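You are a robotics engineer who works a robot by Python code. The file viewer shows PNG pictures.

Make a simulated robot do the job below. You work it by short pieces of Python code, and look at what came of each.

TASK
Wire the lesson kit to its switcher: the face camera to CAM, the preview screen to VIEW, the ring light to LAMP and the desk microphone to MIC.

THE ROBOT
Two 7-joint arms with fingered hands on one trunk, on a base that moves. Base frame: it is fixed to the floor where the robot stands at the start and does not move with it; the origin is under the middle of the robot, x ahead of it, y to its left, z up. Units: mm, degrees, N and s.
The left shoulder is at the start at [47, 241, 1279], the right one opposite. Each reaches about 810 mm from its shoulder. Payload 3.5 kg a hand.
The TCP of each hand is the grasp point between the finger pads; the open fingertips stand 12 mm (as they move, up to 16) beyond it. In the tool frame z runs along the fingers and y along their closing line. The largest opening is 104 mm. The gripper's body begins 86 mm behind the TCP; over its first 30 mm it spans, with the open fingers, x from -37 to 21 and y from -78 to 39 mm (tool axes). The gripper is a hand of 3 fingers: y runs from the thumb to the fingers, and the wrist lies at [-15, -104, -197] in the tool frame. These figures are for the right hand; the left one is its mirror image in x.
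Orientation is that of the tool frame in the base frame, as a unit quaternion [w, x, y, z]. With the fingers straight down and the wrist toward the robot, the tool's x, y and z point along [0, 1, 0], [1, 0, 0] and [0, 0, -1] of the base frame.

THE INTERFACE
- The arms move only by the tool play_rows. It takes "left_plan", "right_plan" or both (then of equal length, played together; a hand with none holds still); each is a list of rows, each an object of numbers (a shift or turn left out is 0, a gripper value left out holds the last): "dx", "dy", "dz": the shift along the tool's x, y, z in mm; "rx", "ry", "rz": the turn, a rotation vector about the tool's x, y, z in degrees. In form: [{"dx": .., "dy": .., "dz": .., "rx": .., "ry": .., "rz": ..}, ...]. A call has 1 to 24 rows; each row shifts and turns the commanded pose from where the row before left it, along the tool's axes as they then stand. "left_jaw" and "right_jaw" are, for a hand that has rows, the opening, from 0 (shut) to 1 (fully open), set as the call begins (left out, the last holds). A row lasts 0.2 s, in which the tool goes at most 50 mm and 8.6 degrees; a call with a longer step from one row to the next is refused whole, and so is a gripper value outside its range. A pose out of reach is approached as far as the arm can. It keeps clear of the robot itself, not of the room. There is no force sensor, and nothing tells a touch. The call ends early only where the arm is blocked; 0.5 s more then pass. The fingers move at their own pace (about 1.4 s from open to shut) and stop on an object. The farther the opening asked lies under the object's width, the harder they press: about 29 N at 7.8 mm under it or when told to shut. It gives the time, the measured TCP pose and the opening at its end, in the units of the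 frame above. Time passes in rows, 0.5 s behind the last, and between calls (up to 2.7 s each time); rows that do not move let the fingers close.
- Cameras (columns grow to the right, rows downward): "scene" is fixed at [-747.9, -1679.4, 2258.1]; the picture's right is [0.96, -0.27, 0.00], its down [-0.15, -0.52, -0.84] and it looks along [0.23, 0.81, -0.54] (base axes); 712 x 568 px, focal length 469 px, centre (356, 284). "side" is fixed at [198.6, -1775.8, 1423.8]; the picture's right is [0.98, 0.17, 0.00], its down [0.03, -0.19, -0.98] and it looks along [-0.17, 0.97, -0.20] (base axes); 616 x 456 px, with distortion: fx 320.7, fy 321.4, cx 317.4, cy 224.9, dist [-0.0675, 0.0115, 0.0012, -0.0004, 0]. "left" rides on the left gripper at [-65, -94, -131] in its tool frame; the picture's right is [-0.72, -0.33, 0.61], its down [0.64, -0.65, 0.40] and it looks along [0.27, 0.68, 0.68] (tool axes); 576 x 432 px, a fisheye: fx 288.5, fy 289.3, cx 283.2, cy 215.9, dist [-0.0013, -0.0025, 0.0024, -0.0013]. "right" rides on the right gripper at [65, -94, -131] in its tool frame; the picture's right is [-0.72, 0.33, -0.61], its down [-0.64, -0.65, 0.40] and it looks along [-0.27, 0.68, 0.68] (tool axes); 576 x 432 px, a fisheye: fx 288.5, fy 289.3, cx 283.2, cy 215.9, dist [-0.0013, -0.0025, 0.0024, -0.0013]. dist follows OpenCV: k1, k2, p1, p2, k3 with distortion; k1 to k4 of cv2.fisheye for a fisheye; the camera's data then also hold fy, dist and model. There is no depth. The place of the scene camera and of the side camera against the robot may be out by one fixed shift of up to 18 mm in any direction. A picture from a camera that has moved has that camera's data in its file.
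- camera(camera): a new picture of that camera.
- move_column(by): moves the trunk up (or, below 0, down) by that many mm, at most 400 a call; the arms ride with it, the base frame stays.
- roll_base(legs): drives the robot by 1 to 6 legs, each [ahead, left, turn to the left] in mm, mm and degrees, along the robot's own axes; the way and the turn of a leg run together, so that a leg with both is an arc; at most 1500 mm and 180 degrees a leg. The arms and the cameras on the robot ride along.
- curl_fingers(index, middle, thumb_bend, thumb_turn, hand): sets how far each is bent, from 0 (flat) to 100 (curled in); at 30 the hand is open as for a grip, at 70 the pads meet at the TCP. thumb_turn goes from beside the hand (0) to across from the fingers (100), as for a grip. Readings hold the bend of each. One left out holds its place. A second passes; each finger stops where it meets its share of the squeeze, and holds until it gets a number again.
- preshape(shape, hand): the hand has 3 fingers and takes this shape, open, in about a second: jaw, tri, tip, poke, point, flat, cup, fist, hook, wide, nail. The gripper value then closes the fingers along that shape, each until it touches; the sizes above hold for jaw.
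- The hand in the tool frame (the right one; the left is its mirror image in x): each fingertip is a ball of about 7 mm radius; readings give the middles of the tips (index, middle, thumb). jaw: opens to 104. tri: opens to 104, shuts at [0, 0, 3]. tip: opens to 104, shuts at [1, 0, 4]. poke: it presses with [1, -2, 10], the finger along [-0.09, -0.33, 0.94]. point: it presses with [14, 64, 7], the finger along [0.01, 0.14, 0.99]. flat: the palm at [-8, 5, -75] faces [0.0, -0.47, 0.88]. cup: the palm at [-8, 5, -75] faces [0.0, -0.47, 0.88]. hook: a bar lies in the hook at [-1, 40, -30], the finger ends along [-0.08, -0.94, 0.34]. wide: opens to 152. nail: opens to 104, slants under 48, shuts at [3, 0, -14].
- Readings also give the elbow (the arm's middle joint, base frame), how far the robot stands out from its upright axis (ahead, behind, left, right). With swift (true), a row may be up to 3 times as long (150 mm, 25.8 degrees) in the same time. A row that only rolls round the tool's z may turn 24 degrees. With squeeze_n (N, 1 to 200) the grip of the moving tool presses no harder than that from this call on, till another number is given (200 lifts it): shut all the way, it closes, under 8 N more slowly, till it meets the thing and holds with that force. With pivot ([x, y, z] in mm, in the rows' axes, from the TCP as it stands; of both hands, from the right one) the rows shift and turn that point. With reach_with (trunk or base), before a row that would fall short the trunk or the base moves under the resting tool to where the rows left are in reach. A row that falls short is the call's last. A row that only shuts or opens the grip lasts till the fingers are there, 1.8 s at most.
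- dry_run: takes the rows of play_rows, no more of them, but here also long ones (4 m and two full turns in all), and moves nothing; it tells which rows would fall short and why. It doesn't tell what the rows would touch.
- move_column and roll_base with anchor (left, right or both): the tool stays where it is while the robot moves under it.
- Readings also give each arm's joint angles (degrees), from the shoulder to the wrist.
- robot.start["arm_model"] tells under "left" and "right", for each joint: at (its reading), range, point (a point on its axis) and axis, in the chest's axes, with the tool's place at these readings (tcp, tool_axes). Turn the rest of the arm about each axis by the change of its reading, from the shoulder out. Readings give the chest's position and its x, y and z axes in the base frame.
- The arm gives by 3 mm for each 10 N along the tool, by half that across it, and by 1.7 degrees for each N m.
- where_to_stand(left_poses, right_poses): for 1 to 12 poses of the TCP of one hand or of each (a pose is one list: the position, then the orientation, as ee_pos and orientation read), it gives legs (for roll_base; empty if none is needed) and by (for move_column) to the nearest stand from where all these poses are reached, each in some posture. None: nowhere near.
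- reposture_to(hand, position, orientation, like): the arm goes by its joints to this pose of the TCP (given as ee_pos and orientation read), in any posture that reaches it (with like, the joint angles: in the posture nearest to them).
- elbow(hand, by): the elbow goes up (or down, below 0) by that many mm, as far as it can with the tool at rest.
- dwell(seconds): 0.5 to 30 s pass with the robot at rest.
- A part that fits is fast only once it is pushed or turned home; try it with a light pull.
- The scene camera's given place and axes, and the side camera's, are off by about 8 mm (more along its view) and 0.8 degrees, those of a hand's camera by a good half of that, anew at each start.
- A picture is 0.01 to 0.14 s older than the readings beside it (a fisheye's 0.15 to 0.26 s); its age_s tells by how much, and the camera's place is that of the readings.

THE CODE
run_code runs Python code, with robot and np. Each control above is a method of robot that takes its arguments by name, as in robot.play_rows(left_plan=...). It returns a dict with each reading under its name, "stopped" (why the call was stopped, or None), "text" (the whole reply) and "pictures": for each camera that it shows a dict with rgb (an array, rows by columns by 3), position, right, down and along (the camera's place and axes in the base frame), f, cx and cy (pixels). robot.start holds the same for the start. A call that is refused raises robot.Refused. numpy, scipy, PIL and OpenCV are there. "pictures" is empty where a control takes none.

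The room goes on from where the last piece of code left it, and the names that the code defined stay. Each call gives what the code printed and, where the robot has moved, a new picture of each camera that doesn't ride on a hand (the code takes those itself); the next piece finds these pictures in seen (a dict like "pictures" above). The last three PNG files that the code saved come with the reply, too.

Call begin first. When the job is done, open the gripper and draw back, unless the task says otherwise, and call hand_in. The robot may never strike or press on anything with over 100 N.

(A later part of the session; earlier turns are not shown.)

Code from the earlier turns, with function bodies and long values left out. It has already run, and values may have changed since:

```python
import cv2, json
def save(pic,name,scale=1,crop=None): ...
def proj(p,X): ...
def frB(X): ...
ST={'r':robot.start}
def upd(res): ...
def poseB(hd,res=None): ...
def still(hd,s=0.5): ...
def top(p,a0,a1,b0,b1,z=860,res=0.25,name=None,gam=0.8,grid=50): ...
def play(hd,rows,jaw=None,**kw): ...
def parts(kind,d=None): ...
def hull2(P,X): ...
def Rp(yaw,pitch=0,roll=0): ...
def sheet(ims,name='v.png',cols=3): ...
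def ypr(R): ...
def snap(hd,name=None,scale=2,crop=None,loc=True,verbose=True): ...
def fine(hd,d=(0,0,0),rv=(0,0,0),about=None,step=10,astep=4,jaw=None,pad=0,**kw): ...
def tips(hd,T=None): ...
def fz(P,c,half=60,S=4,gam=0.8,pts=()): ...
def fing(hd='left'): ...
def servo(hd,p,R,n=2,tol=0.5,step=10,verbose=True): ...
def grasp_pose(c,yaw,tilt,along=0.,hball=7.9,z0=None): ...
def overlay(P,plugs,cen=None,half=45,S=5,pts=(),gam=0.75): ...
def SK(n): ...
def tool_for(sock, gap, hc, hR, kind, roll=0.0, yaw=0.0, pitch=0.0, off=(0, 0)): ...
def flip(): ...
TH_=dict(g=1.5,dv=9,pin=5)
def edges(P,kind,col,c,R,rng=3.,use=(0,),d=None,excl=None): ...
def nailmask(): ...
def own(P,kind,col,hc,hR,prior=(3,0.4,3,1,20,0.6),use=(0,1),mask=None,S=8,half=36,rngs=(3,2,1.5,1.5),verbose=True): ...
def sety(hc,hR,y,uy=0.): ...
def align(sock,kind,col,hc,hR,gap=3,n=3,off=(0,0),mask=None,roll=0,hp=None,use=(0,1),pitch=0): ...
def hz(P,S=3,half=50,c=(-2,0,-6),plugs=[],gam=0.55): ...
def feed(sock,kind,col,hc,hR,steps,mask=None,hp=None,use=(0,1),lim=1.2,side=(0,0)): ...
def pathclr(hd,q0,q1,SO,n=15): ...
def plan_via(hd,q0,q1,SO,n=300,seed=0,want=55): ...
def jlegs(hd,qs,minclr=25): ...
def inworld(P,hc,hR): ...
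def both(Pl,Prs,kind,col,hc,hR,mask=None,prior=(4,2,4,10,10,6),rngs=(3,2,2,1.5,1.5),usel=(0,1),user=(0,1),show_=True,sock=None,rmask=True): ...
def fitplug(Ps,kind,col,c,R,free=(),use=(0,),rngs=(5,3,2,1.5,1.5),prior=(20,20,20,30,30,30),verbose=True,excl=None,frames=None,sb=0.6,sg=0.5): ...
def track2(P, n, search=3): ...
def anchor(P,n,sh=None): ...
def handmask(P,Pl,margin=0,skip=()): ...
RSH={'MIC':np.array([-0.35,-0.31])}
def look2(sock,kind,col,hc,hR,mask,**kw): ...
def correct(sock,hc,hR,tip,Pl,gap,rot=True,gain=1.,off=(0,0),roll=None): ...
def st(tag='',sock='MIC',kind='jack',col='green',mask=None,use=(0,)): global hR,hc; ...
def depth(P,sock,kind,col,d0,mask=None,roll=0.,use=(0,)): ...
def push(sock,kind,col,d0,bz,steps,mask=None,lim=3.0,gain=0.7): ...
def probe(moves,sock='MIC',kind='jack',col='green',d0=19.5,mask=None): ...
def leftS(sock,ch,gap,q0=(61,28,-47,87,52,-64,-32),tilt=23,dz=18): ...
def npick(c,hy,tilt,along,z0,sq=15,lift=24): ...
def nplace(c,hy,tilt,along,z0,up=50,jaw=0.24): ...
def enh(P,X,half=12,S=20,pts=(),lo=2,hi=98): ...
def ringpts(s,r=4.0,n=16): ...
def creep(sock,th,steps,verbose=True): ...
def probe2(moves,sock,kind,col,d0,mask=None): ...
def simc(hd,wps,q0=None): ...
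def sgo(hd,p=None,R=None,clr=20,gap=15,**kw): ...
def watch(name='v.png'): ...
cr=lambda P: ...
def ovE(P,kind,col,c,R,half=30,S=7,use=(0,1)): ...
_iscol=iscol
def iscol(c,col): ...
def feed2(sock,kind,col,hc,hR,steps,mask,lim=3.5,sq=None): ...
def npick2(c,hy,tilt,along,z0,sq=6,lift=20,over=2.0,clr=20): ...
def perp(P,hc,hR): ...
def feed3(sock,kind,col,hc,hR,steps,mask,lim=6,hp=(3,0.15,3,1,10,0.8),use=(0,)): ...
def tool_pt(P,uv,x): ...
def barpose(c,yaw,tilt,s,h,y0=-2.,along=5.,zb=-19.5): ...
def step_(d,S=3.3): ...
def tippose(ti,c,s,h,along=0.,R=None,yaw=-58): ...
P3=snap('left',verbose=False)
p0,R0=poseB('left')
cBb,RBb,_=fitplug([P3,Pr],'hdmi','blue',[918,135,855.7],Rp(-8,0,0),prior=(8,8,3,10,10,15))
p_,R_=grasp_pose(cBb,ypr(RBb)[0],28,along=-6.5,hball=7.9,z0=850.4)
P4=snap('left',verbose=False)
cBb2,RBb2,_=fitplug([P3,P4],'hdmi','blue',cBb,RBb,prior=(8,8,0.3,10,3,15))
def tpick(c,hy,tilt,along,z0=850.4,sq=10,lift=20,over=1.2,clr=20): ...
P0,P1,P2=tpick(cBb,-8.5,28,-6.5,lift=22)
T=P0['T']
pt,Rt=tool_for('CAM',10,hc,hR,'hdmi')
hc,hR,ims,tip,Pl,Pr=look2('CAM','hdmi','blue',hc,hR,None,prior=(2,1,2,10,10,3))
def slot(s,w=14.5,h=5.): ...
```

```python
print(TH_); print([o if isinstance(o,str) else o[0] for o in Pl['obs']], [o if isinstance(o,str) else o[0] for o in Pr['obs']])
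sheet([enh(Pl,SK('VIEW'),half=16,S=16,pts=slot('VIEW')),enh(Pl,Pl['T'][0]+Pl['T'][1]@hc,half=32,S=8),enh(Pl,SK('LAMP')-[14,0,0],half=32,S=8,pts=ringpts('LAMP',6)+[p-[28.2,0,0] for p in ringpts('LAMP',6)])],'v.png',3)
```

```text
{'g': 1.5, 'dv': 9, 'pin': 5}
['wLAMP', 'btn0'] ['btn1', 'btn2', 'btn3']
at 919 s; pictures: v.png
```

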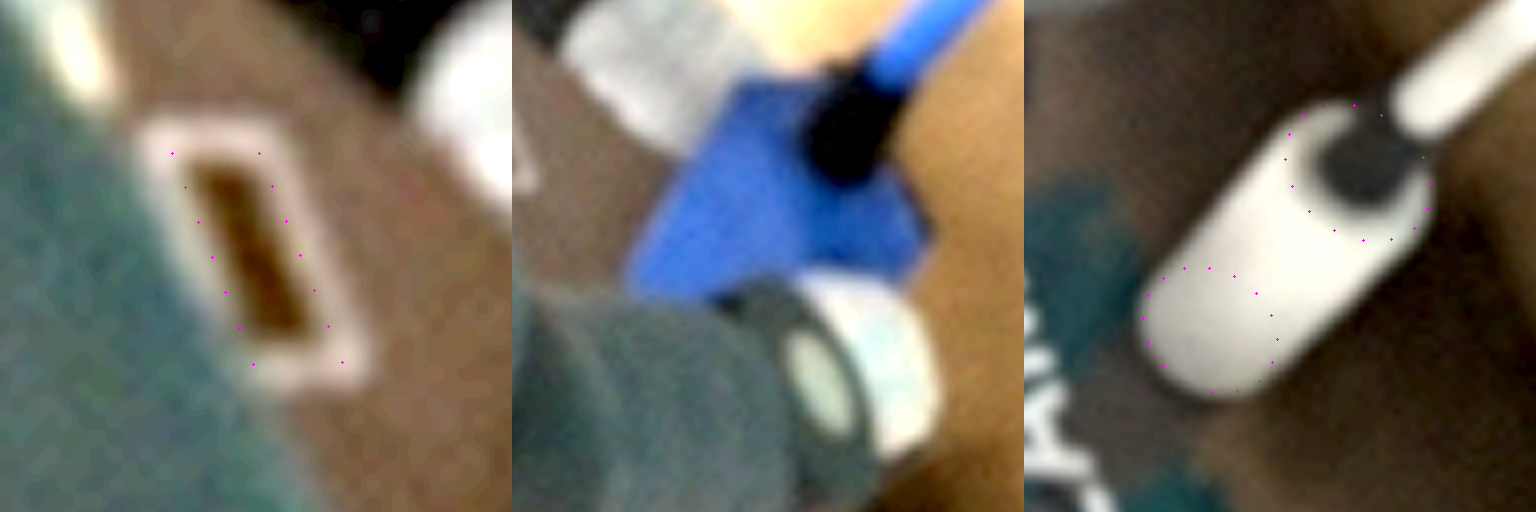

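```python
def iscol(c,col):
    if col=='white': return (c.min(-1)>48)&(c[...,0]<1.28*c[...,2])
    if col=='blue': return (c[...,2]>1.35*c[...,0])&(c[...,2]>1.15*c[...,1])&(c[...,2]-c[...,0]>9)
    return _iscol(c,col)
h0=np.array([4.54,0.13,10.89]); 
h1,R1,im1=own(Pl,'hdmi','blue',h0,hR,prior=(3,0.5,3,10,10,3),use=(0,),rngs=(4,3,2,1.5),half=45,S=5)
h2,R2,ims,tip=both(Pl,Pr,'hdmi','blue',h1,R1,None,prior=(3,1,3,10,10,3),sock='CAM',rngs=(4,3,2,2,1.5))
sheet([im1]+ims,'v.png',3)
```

```text
own 710 hc [3.98, 0.34, 10.44] u [0.899, 0.014, 0.437] | world ypr [-2.3, 0.9, -8.4] tip [965.65, 165.72, 880.17] n 42
both t 919.2 hc [3.54, -0.23, 9.59] u [0.913, -0.013, 0.408] | ypr [-0.8, 2.8, -10.5] tip [-11.62, 1.51, 1.71] [38, 68] w 17.9
at 919 s; pictures: v.png
```

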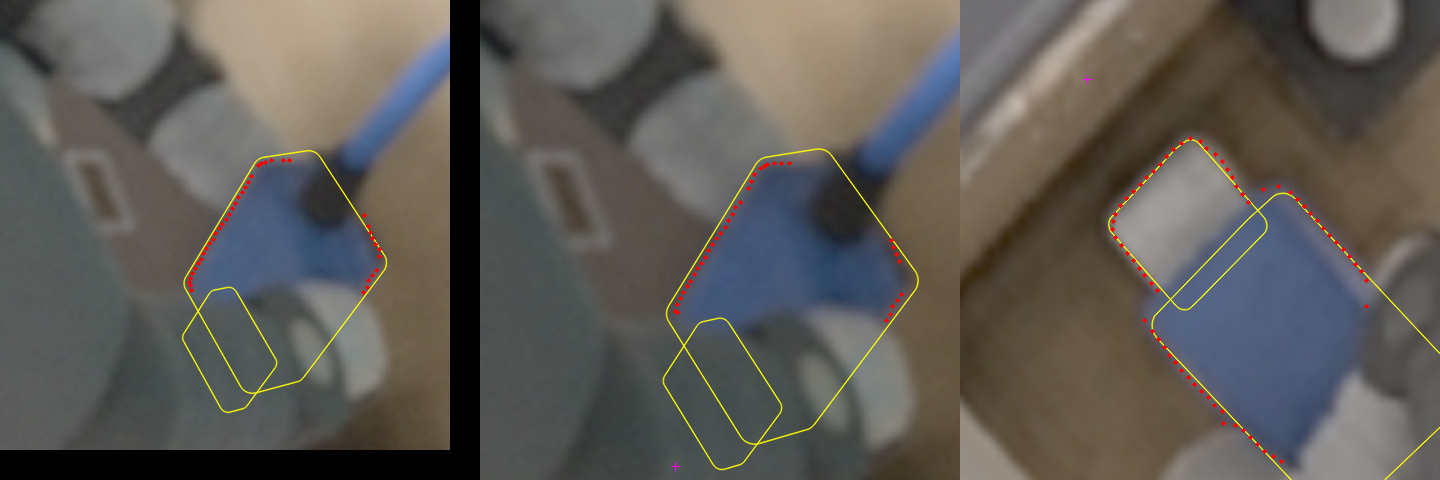

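```python
hR0=P0['T'][1].T@Rp(-8.5,0,0)
h2,R2,ims,tip=both(Pl,Pr,'hdmi','blue',h0+[0.8,0,0.5],hR0,None,prior=(3,1,3,2,10,3),sock='CAM',rngs=(4,3,2,2,1.5),user=(0,))
cw,Rw=inworld(Pl,h2,R2)
def big(P,cw,Rw,half,S,col='blue',cen=None,use=(0,)):
    cen=cw if cen is None else cen; im=enh(P,cen,half=half,S=S,lo=1,hi=99); o_=proj(P,frB(cen))-half
    for p_ in parts('hdmi')[:2]:
        idx,uv=hull2(P,cw+p_@Rw.T); cv2.polylines(im,[np.round((uv[idx]-o_)*S*16).astype(np.int32)],True,(255,255,0),1,cv2.LINE_AA,4)
    for e in edges(P,'hdmi',col,cw,Rw,1.5,use):
        u=(e[5]-o_)*S; cv2.circle(im,(int(round(u[0])),int(round(u[1]))),2,(255,0,0),-1)
    return im
sheet([big(Pl,cw,Rw,32,12),big(Pr,cw,Rw,32,12,cen=cw+Rw[:,0]*8)],'v.png',2)
```

```text
both t 919.2 hc [4.59, -0.16, 10.06] u [0.913, -0.017, 0.408] | ypr [-0.5, 2.8, -1.1] tip [-10.47, 1.5, 1.77] [46, 40] w 17.9
at 919 s; pictures: v.png
```

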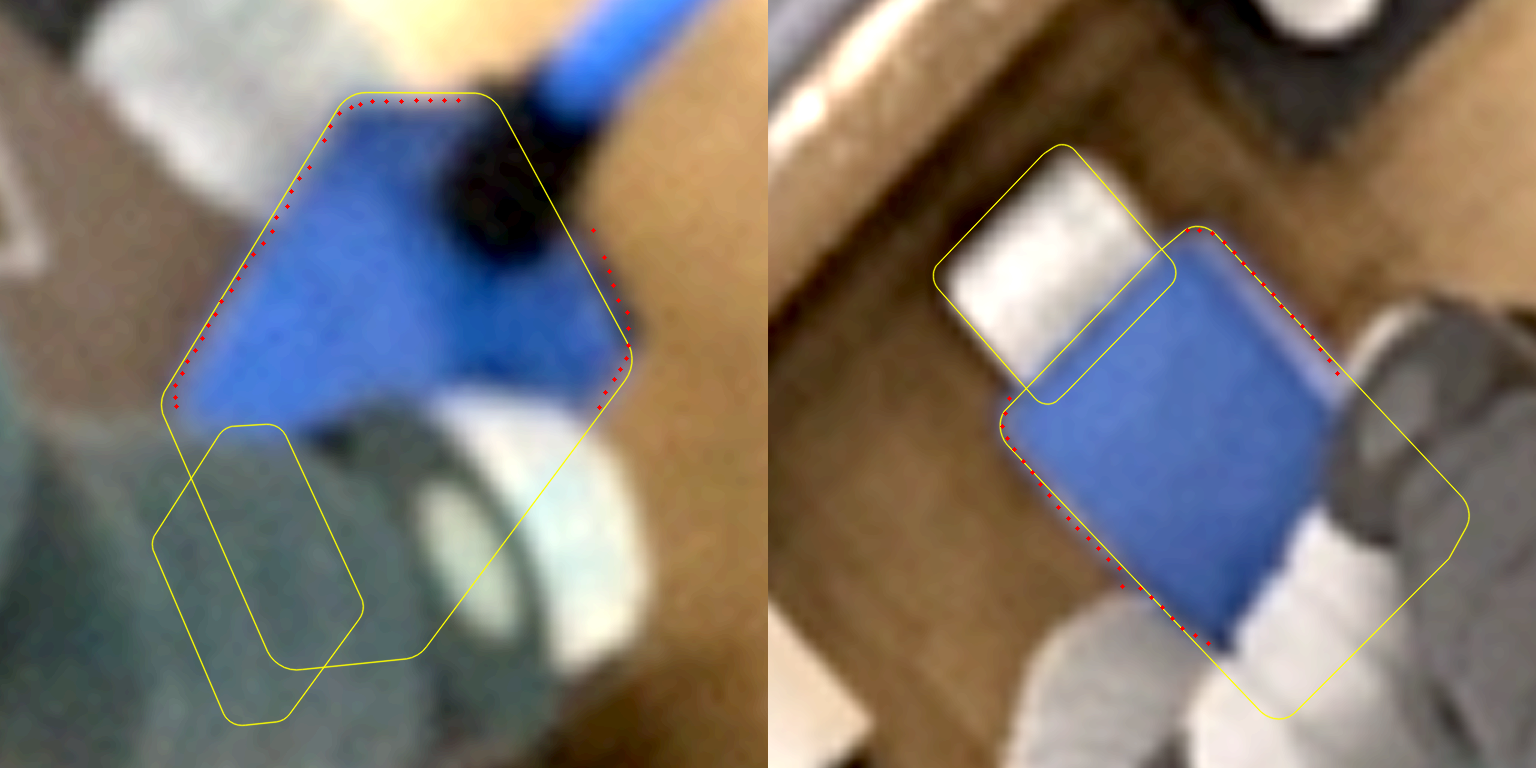

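```python
hc,hR=h2,R2; PH=(2,1,2,1.5,10,2)
correct('CAM',hc,hR,tip,Pl,4,roll=0)
def lookH(sock,col,hc,hR,prior=PH):
    hc,hR,ims,tip,Pl,Pr=look2(sock,'hdmi',col,hc,hR,None,prior=prior,user=(0,)); cw,Rw=inworld(Pl,hc,hR)
    return hc,hR,[big(Pl,cw,Rw,32,7,col),big(Pr,cw,Rw,32,7,col,cen=cw+Rw[:,0]*10)],tip,Pl,Pr
hc,hR,ims,tip,Pl,Pr=lookH('CAM','blue',hc,hR)
fine('left',[1,0,0],pad=1)
hc,hR,ims2,tip,Pl,Pr=lookH('CAM','blue',hc,hR)
sheet(ims+ims2,'v.png',4)
```

```text
both t 919.9 hc [3.8, -1.23, 8.6] u [0.903, -0.01, 0.429] | ypr [-0.6, -1.2, -0.3] tip [-5.96, 0.84, 0.1] [36, 38] w 17.9
both t 920.8 hc [4.22, -0.49, 9.99] u [0.904, -0.001, 0.427] | ypr [-1.0, -1.0, -0.9] tip [-3.47, 0.37, -0.27] [46, 34] w 19.6
at 921 s; pictures: scene, side, v.png
```

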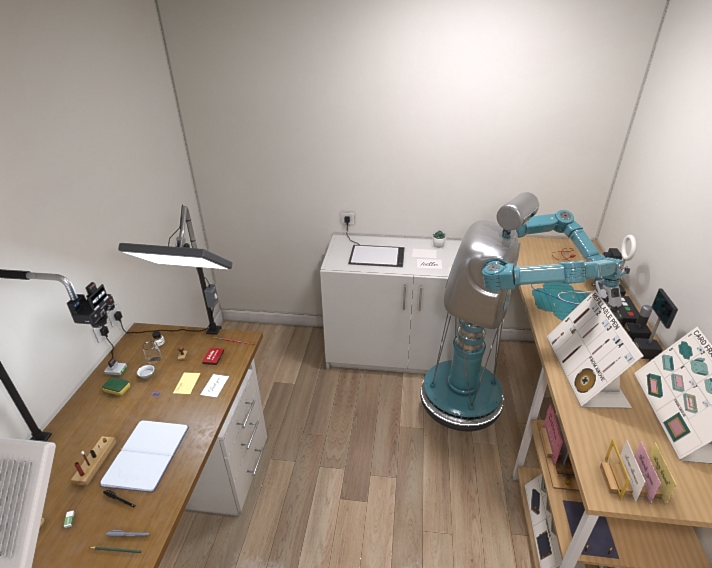

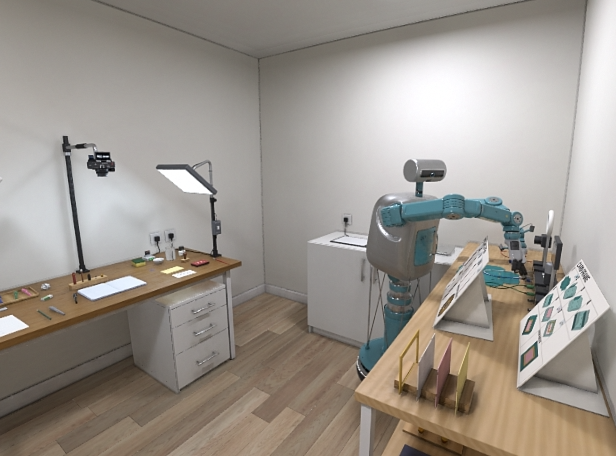

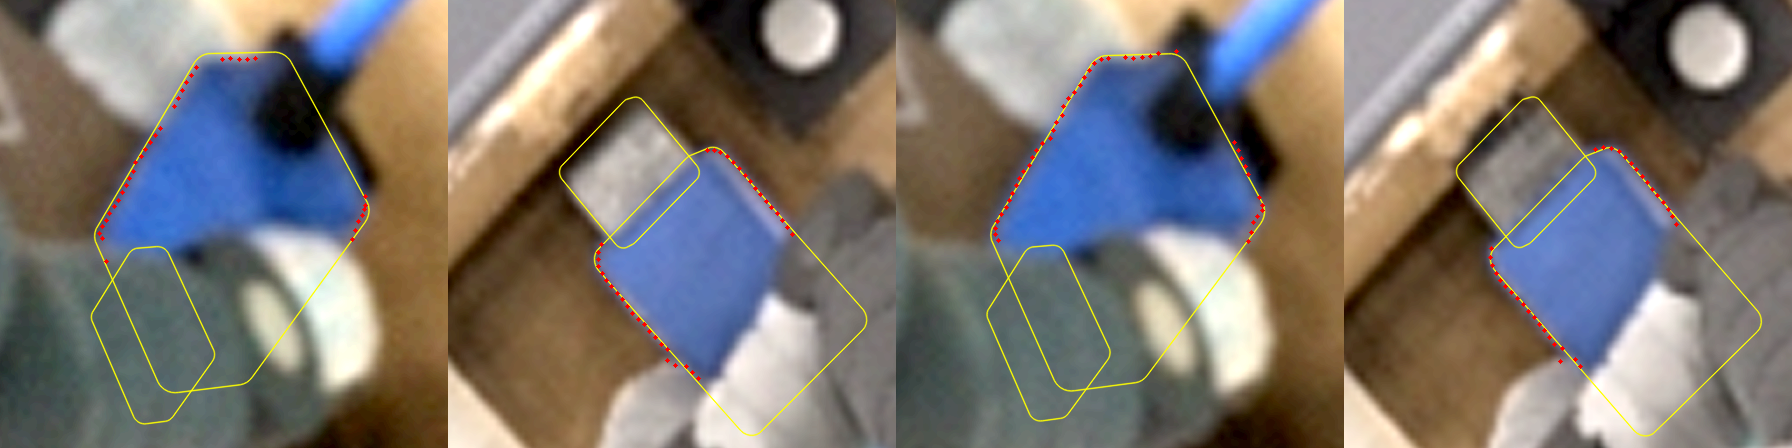

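```python
def feedH(sock,col,hc,hR,steps,lim=3.5,obs=True,prior=(2,0.5,1,1.5,5,1.5)):
    ims=[]; a0=snap('left',verbose=False)['T'][0][0]; cmd=0; h0=hc.copy(); u0=hR[:,0].copy(); Pr=None
    for s in steps:
        s=list(s) if np.ndim(s) else [s,0,0]; sq=s[3] if len(s)>3 else None
        res=fine('left',s[:3],step=1.5,pad=1,**({'squeeze_n':sq} if sq else {})); cmd+=s[0]
        Pl=snap('left',verbose=False)
        if obs:
            Pr=snap('right',verbose=False); anchor(Pr,sock,RSH.get(sock,np.zeros(2)))
            hc,hR,im,tip=both(Pl,Pr,'hdmi',col,hc,hR,None,sock=sock,prior=prior,user=(0,))
            ims.append(np.vstack([hz(Pl,S=3.6,half=40,c=(0,0,6)),fz(Pr,SK(sock)-[10,0,0],half=24,S=6,gam=0.6)]))
        else:
            hc,hR,im=own(Pl,'hdmi',col,hc,hR,prior=(2,0.15,1,1.5,5,1),use=(0,),verbose=False); cw,Rw=inworld(Pl,hc,hR)
            print('own hc',hc.round(2).tolist(),'ypr',ypr(Rw),'tip',(cw+Rw[:,0]*23.75-SK(sock)).round(2).tolist(),'w',ST['r']['left_width']); ims.append(hz(Pl,S=3.6,half=45,c=(0,0,6)))
        lag=cmd-(Pl['T'][0][0]-a0); slip=-(hc-h0)@u0
        print('    ',s,'cmd',round(cmd,1),'lag',round(lag,1),'slip',round(slip,1),'tcp',Pl['T'][0].round(1).tolist(),np.array(ST['r']['left_fingertips'])[:,0].tolist())
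        if res['stopped'] or lag+slip>lim or ST['r']['left_width']<10: print('resistance'); break
    return hc,hR,ims,Pl,Pr
hc,hR,ims,Pl,Pr=feedH('CAM','blue',hc,hR,[(1.5,-0.6,0),1.5,1.5,1.5,1.5,1.5])
sheet(ims,'v.png',6)
```

```text
both t 921.4 hc [4.37, -0.35, 9.54] u [0.909, 0.06, 0.413] | ypr [-4.6, -0.3, -1.2] tip [-1.85, -2.23, 0.17] [52, 35] w 19.7
     [1.5, -0.6, 0] cmd 1.5 lag -0.2 slip 0.1 tcp [943.1, 164.7, 887.0] [-1.4, 7.9, 1.2]
both t 922.0 hc [4.03, -0.38, 9.09] u [0.907, 0.086, 0.412] | ypr [-6.1, -0.4, -1.4] tip [-0.43, -3.43, 0.46] [49, 33] w 19.7
     [1.5, 0, 0] cmd 3.0 lag -0.7 slip 0.6 tcp [945.0, 164.1, 887.0] [-1.4, 7.9, 1.2]
both t 922.5 hc [4.19, -0.39, 9.64] u [0.898, 0.08, 0.433] | ypr [-5.8, -1.6, -1.9] tip [0.55, -3.02, -0.38] [52, 33] w 19.6
     [1.5, 0, 0] cmd 4.5 lag 0.2 slip 0.2 tcp [945.6, 164.3, 887.2] [-1.4, 7.9, 1.2]
both t 923.0 hc [4.03, -0.54, 9.44] u [0.899, 0.075, 0.432] | ypr [-5.4, -1.6, -2.2] tip [1.22, -2.83, -0.46] [51, 32] w 19.9
     [1.5, 0, 0] cmd 6.0 lag 0.8 slip 0.4 tcp [946.5, 164.3, 886.9] [-1.4, 7.9, -0.1]
both t 923.8 hc [0.09, 0.93, 8.77] u [0.894, 0.055, 0.445] | ypr [-4.2, -2.3, -1.8] tip [0.83, -3.11, -1.3] [45, 19] w 17.6
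     [1.5, 0, 0] cmd 7.5 lag -1.2 slip 4.3 tcp [950.0, 164.8, 887.5] [-1.2, 8.4, -1.9]
both t 924.4 hc [0.41, 0.79, 9.03] u [0.899, 0.057, 0.435] | ypr [-4.3, -1.7, -2.0] tip [1.25, -3.18, -1.49] [45, 22] w 17.3
     [1.5, 0, 0] cmd 9.0 lag 0.3 slip 3.9 tcp [950.0, 164.6, 887.1] [-1.2, 8.1, -1.9]
resistance
at 924 s; pictures: scene, side, v.png
```

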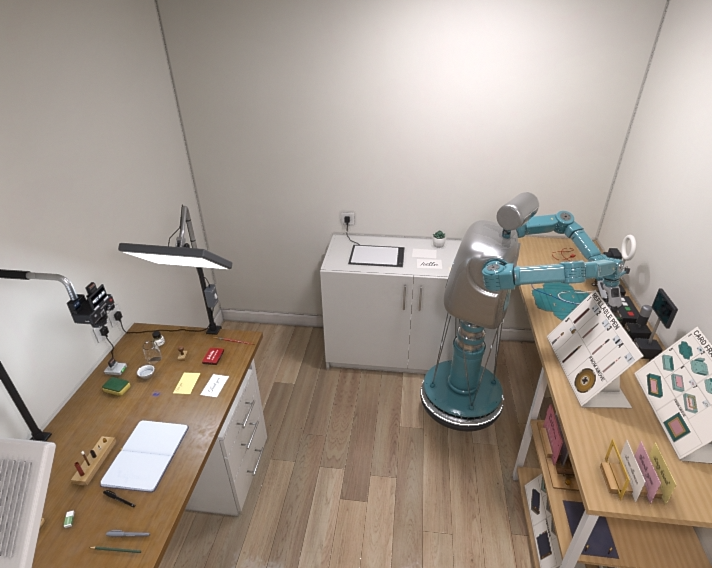

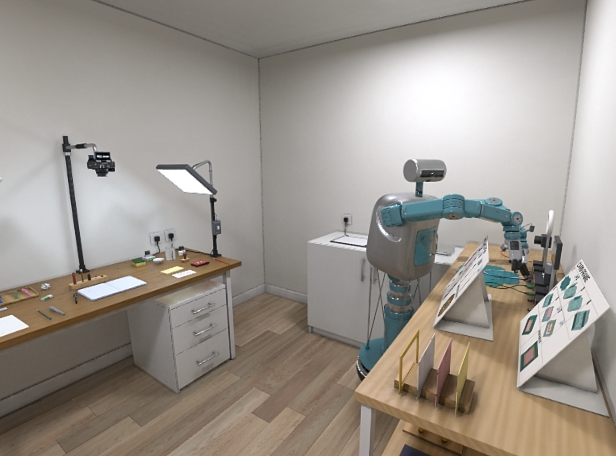

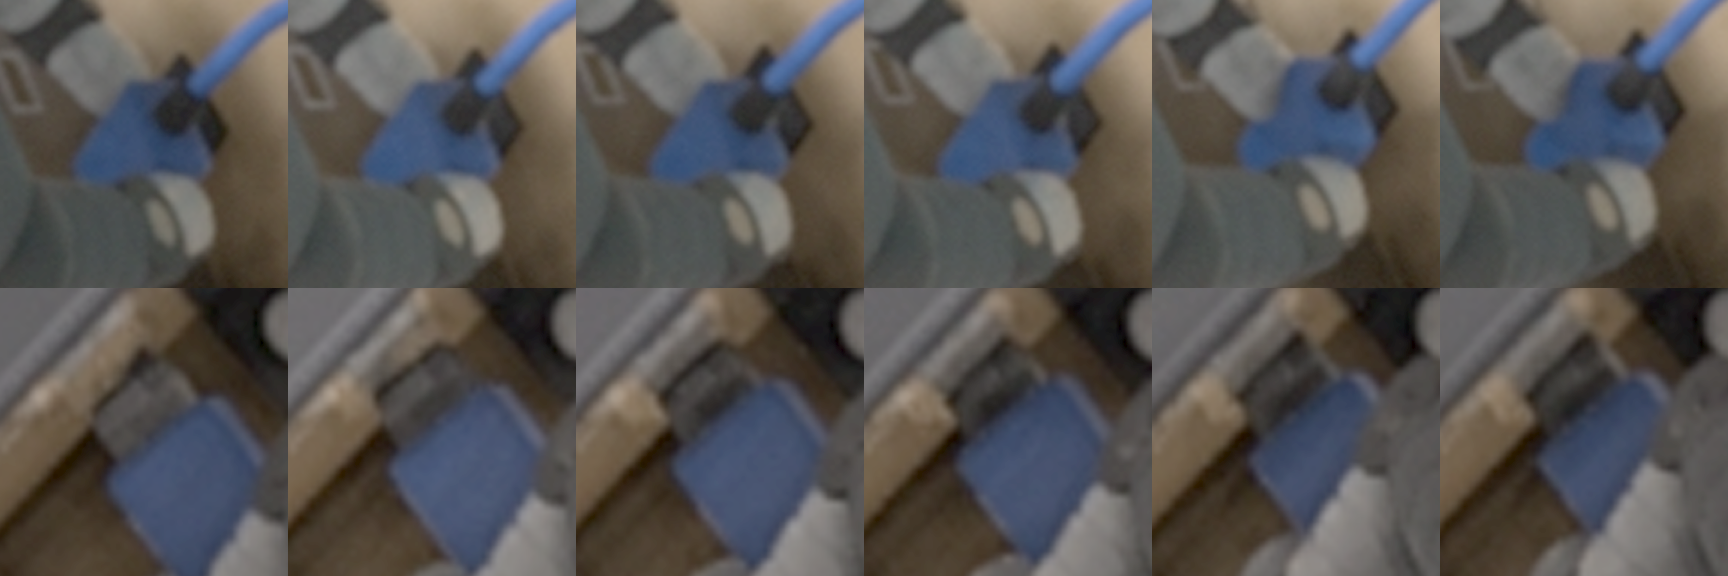

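```python
fing(); save(Pl,'l.png',2); 
sheet([enh(Pl,Pl['T'][0]+Pl['T'][1]@[0,-10,0],half=70,S=6),enh(Pr,SK('CAM')-[25,-10,0],half=60,S=7)],'v.png',2)
sheet([top(seen['scene'],560,1000,100,900,z=852,res=0.6,grid=50)],'w.png',1)
```

```text
tip [65.0, 100.0, 64.0, 100.0] [[-1.2, 12.7, 2.8], [8.1, -3.7, -57.1], [-1.9, -14.5, 1.5]] 17.3
at 924 s; pictures: l.png, v.png, w.png
```

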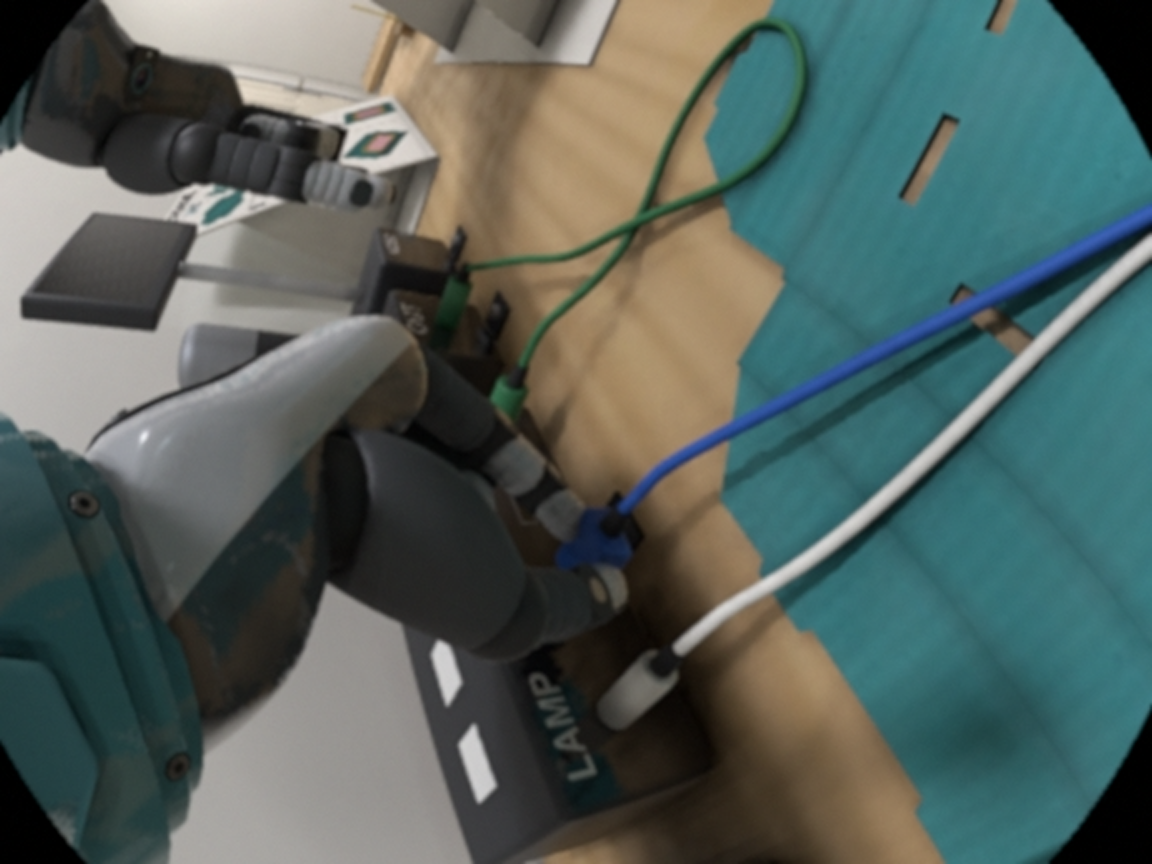

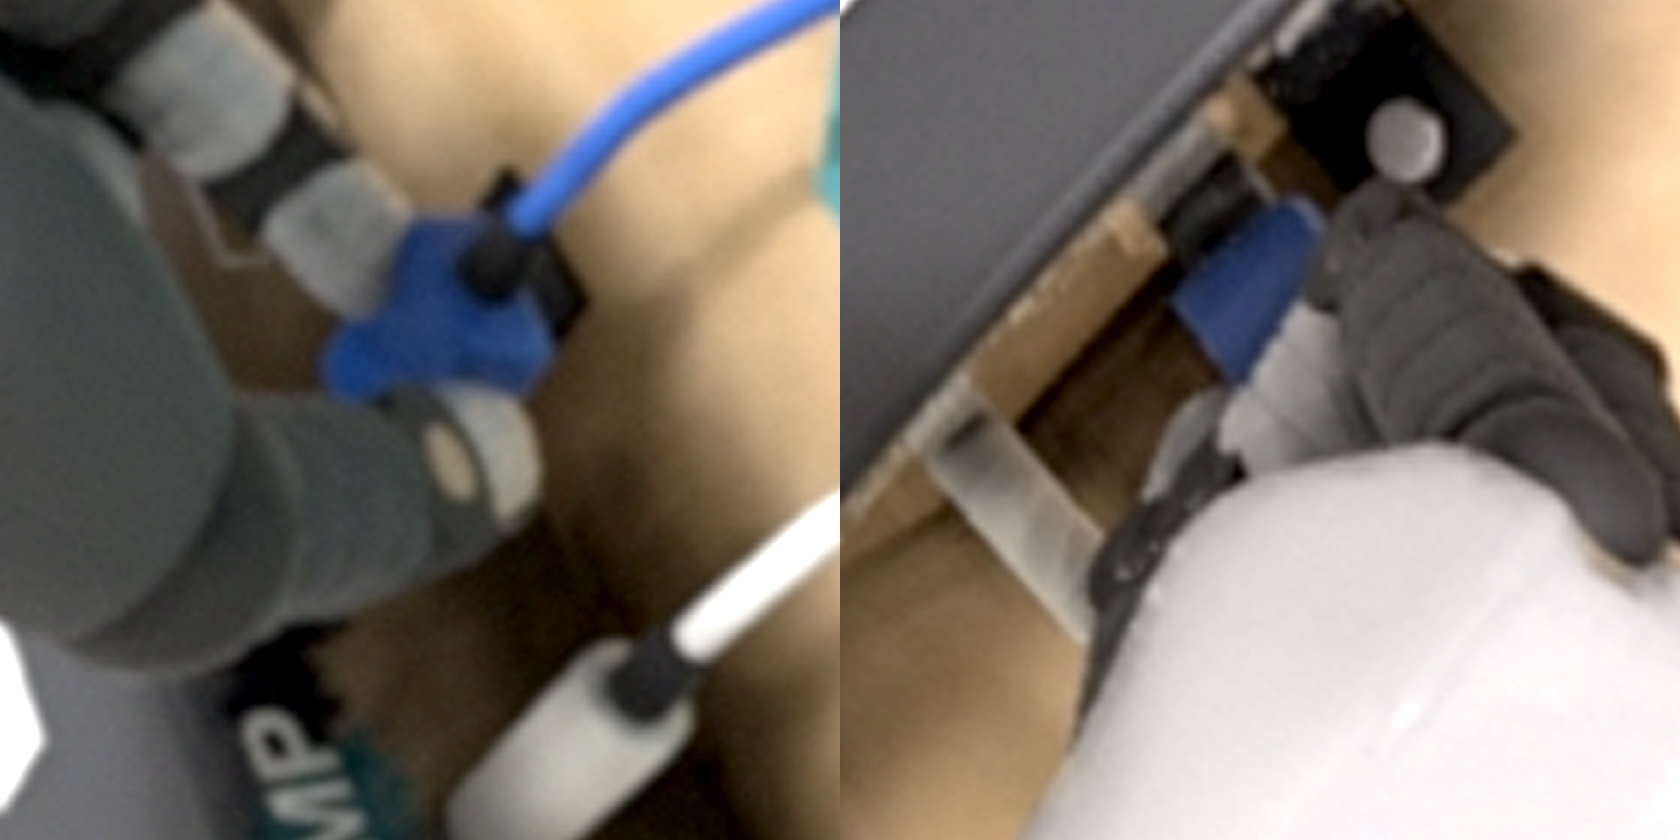

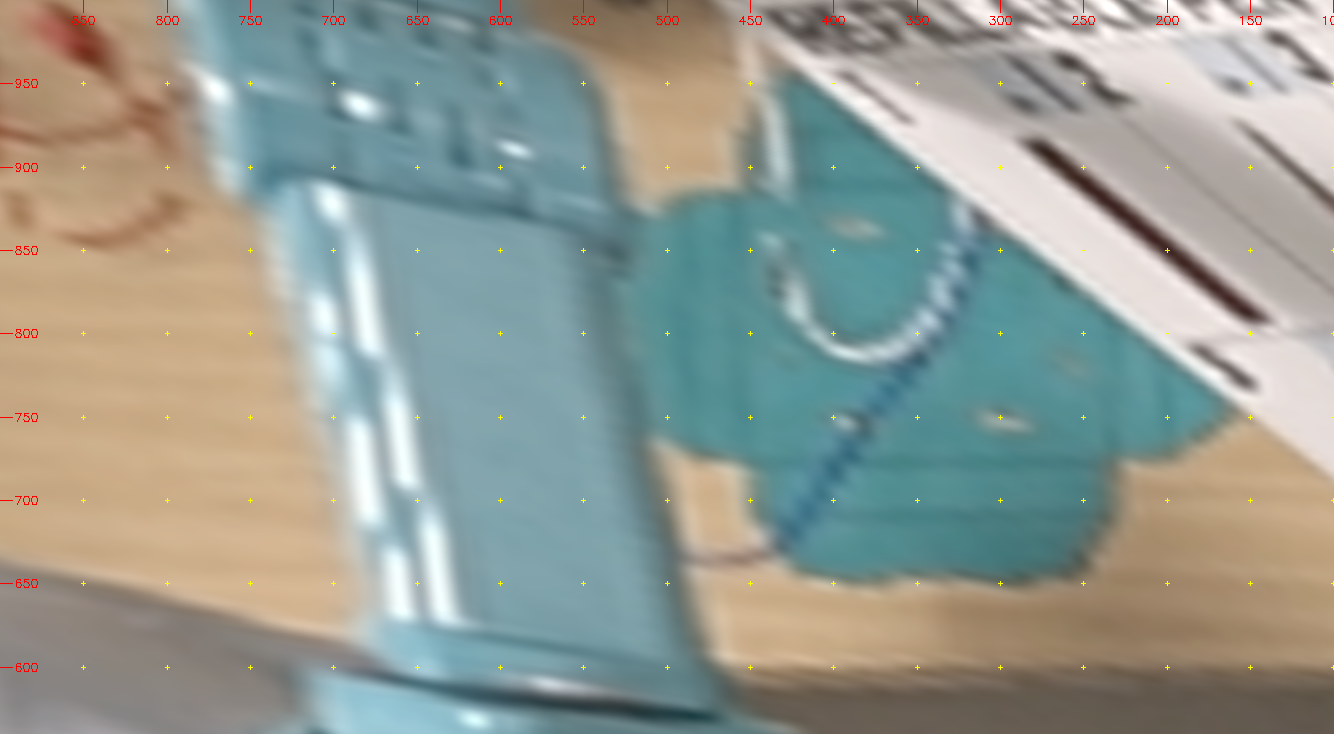

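```python
play('left',[{}],squeeze_n=6); fine('left',[-3,0,0],step=1.5,pad=1); fing()
hc,hR,ims,tip,Pl,Pr=lookH('CAM','blue',hc,hR,prior=(2,1,2,6,10,3)); print(perp(Pl,hc,hR))
if ST['r']['left_width']>10:
    fine('left',[-22,0,-3],step=6); fine('left',[-8,-25,-12],step=6,pad=1); fing(); Pl=snap('left',verbose=False)
    hc,hR,im=own(Pl,'hdmi','blue',hc,hR,prior=(2,0.5,2,6,10,3),use=(0,),half=45,S=5); ims.append(im)
sheet(ims,'v.png',3)
```

```text
tip [65.0, 98.0, 64.0, 100.0] [[0.2, 12.5, 4.0], [7.2, -4.3, -54.0], [-0.3, -13.4, 2.1]] 16.1
both t 925.9 hc [0.01, 0.46, 9.35] u [0.921, 0.049, 0.387] | ypr [-3.9, 1.4, -0.3] tip [-0.07, -2.67, -0.46] [48, 20] w 16.1
(2.5, 5.8)
tip [65.0, 98.0, 64.0, 100.0] [[0.2, 12.5, 4.0], [7.2, -4.3, -54.0], [-0.3, -13.4, 2.1]] 16.1
own 731 hc [0.03, 0.48, 9.55] u [0.89, 0.081, 0.448] | world ypr [-5.7, -2.6, 1.3] tip [945.62, 135.68, 862.24] n 47
at 928 s; pictures: scene, side, v.png
```

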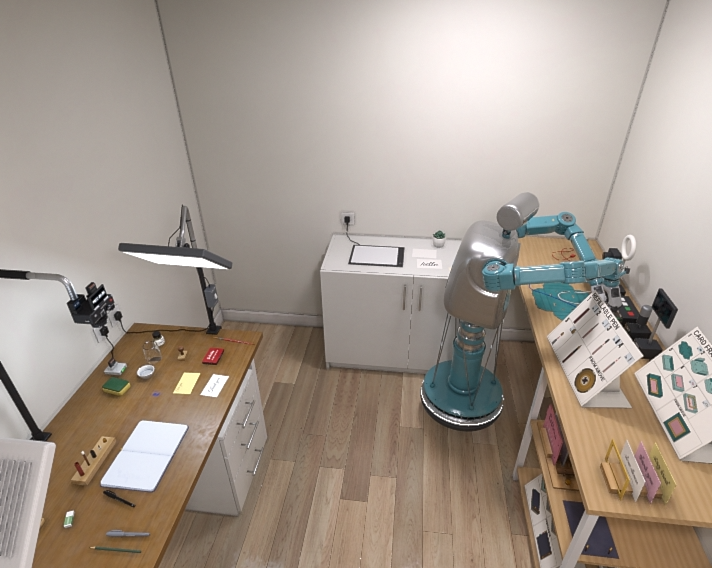

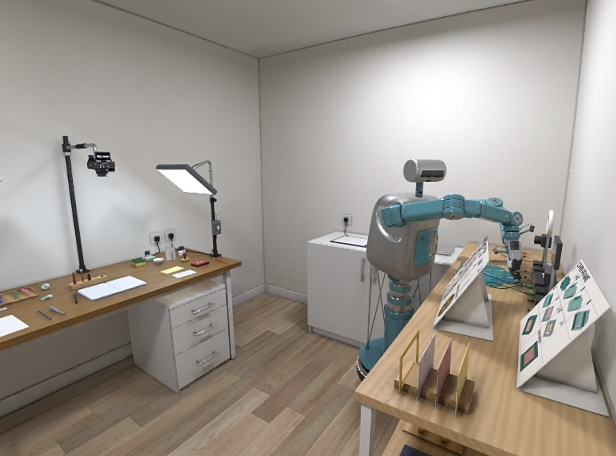

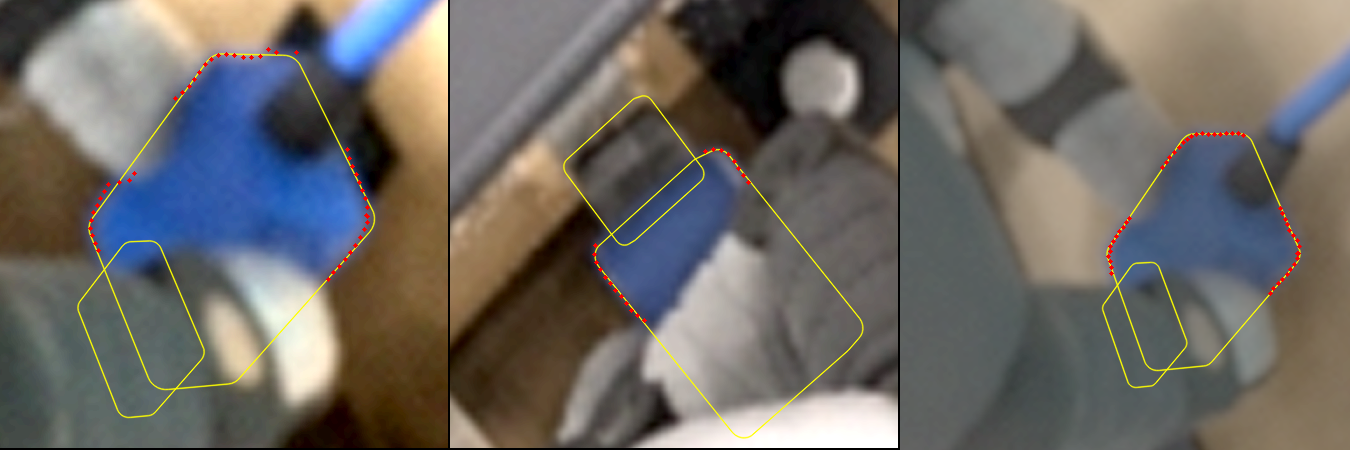

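```python
ims=[]
for sq in (10,10,15,15):
    play('left',[{}]*5,squeeze_n=sq); P2=snap('left',verbose=False); fing()
    hc,hR,im=own(P2,'hdmi','blue',hc,hR,prior=(2,0.5,2,6,10,3),use=(0,),half=45,S=5); ims.append(im); print(sq,perp(P2,hc,hR))
    if ST['r']['left_width']<10: break
sheet(ims,'v.png',4)
```

```text
tip [65.0, 99.0, 65.0, 100.0] [[-1.0, 13.4, 3.6], [8.3, -3.1, -55.6], [0.0, -12.2, 1.9]] 13.9
own 732 hc [-0.17, 0.49, 9.63] u [0.906, 0.055, 0.421] | world ypr [-4.2, -0.8, 5.8] tip [945.78, 137.52, 862.85] n 44
10 (3.2, 6.1)
tip [65.0, 99.0, 65.0, 100.0] [[-1.0, 13.4, 3.6], [8.3, -3.1, -55.6], [0.0, -12.2, 1.9]] 13.9
own 733 hc [-0.17, 0.52, 9.72] u [0.904, 0.064, 0.423] | world ypr [-4.7, -1.0, 5.6] tip [945.81, 137.31, 862.72] n 43
10 (3.2, 6.2)
tip [66.0, 100.0, 65.0, 100.0] [[-0.8, 11.5, 4.3], [7.9, -2.1, -57.3], [-0.9, -13.1, 3.5]] 13.3
own 734 hc [-0.72, 0.58, 9.53] u [0.899, 0.042, 0.435] | world ypr [-3.4, -1.7, 3.1] tip [945.28, 137.78, 862.37] n 46
15 (2.6, 5.0)
tip [66.0, 100.0, 65.0, 100.0] [[-0.8, 11.5, 4.3], [7.9, -2.1, -57.3], [-0.9, -13.1, 3.5]] 13.3
own 735 hc [-0.66, 0.65, 9.41] u [0.905, 0.035, 0.423] | world ypr [-3.1, -0.9, 3.7] tip [945.29, 137.88, 862.82] n 46
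15 (2.6, 4.9)
at 933 s; pictures: scene, side, v.png
```

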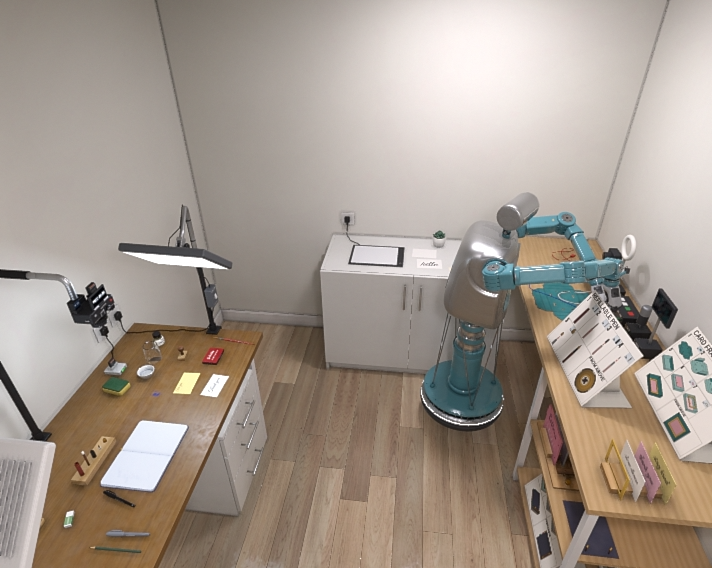

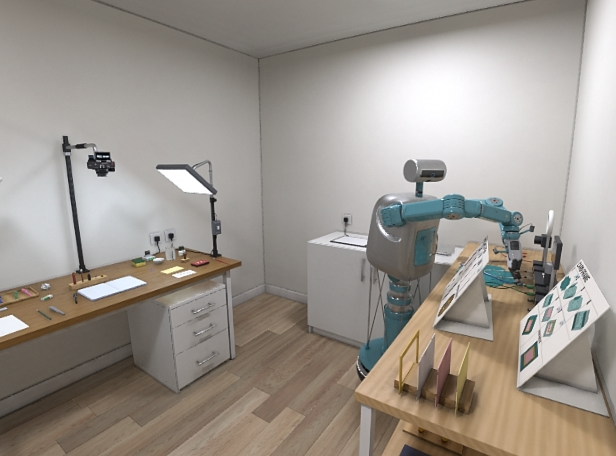

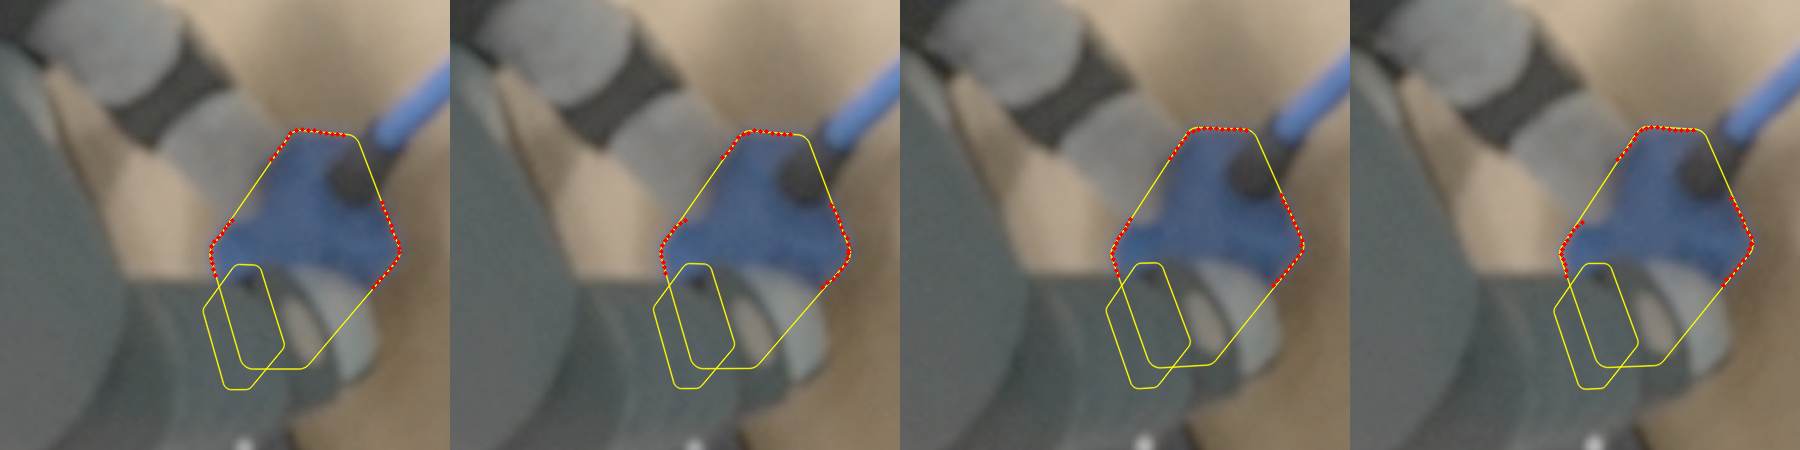

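```python
pt,Rt=tool_for('CAM',25,hc,hR,'hdmi'); fine('left',[-3,0,15],step=8)
sgo('left',pt,Rt,step=10,astep=3); pt,Rt=tool_for('CAM',10,hc,hR,'hdmi'); servo('left',pt,Rt,n=1,step=6)
allims=[]
for i in range(2):
    hc,hR,ims,tip,Pl,Pr=lookH('CAM','blue',hc,hR,prior=(2,1,2,5,10,3)); print(perp(Pl,hc,hR)); allims+=ims
    if i==0: correct('CAM',hc,hR,tip,Pl,6,roll=0)
sheet(allims,'v.png',4)
```

```text
servo err [14.01, -0.2, 0.55] [0.0, -0.24, -0.21] 2
  servo err [0.33, -0.14, 0.71] [-0.05, 0.13, -0.13] 3
both t 935.8 hc [-0.86, 0.42, 8.79] u [0.922, 0.041, 0.385] | ypr [-0.3, 2.6, -2.1] tip [-10.79, 0.33, 0.83] [46, 22] w 13.8
(2.3, 5.3)
both t 936.7 hc [0.07, 0.21, 9.0] u [0.922, 0.09, 0.378] | ypr [-3.2, 0.5, 0.7] tip [-4.83, -1.11, 1.51] [41, 19] w 13.9
(2.3, 5.1)
at 937 s; pictures: scene, side, v.png
```

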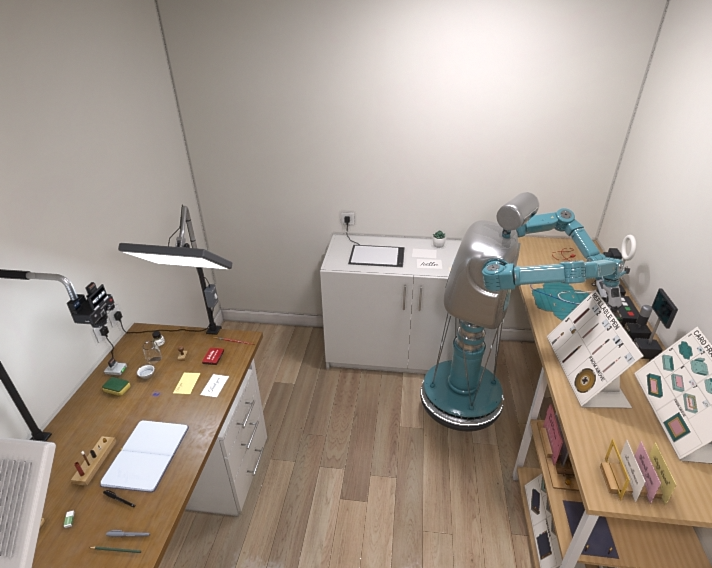

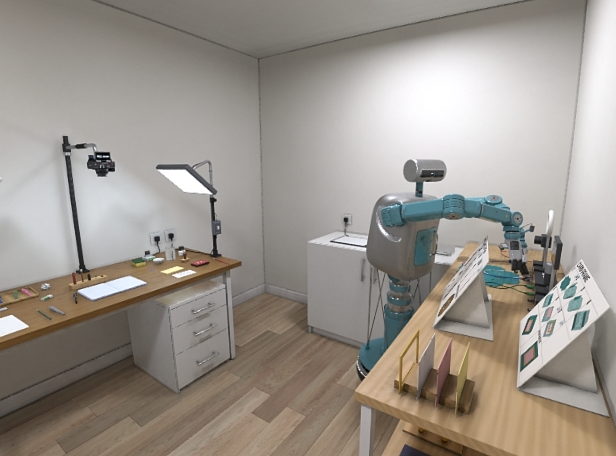

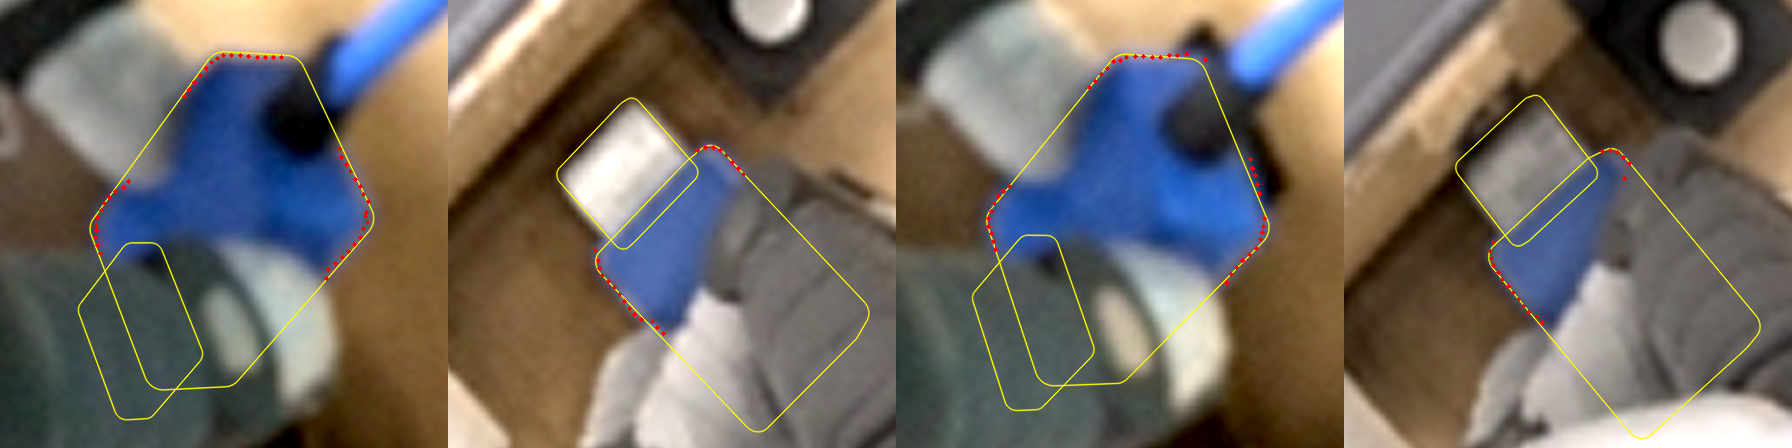

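```python
_edges0=globals().get('_edges0',edges)
def edges(P,kind,col,c,R,rng=3.,use=(0,),d=None,excl=None):
    E=_edges0(P,kind,col,c,R,rng,use if (kind!='hdmi' or P.get('blade',P['hand']=='right')) else (0,),d,excl)
    if kind!='hdmi': return E
    ps=parts(kind,d); return [e for e in E if e[0]==0 or (ps[1][e[1]]*(1-e[3])+ps[1][e[2]]*e[3])[0]<21.8]
def lookH(sock,col,hc,hR,prior=PH):
    hc,hR,ims,tip,Pl,Pr=look2(sock,'hdmi',col,hc,hR,None,prior=prior,user=(0,1)); cw,Rw=inworld(Pl,hc,hR)
    return hc,hR,[big(Pl,cw,Rw,32,7,col),big(Pr,cw,Rw,22,10,col,cen=cw+Rw[:,0]*15,use=(0,1))],tip,Pl,Pr
allims=[]
for i in range(2):
    hc,hR,ims,tip,Pl,Pr=lookH('CAM','blue',hc,hR,prior=(2,1,2,5,10,3)); allims+=ims
    if i==0: correct('CAM',hc,hR,tip,Pl,3.5,roll=0)
sheet(allims,'v.png',4)
```

```text
both t 936.7 hc [0.07, 0.18, 8.89] u [0.923, 0.092, 0.374] | ypr [-3.3, 0.7, 0.4] tip [-4.88, -1.11, 1.69] [44, 32] w 13.9
both t 937.3 hc [-0.26, 0.5, 9.07] u [0.921, 0.073, 0.383] | ypr [0.7, -0.7, 0.5] tip [-5.06, -0.33, -0.58] [35, 25] w 13.6
at 937 s; pictures: scene, side, v.png
```

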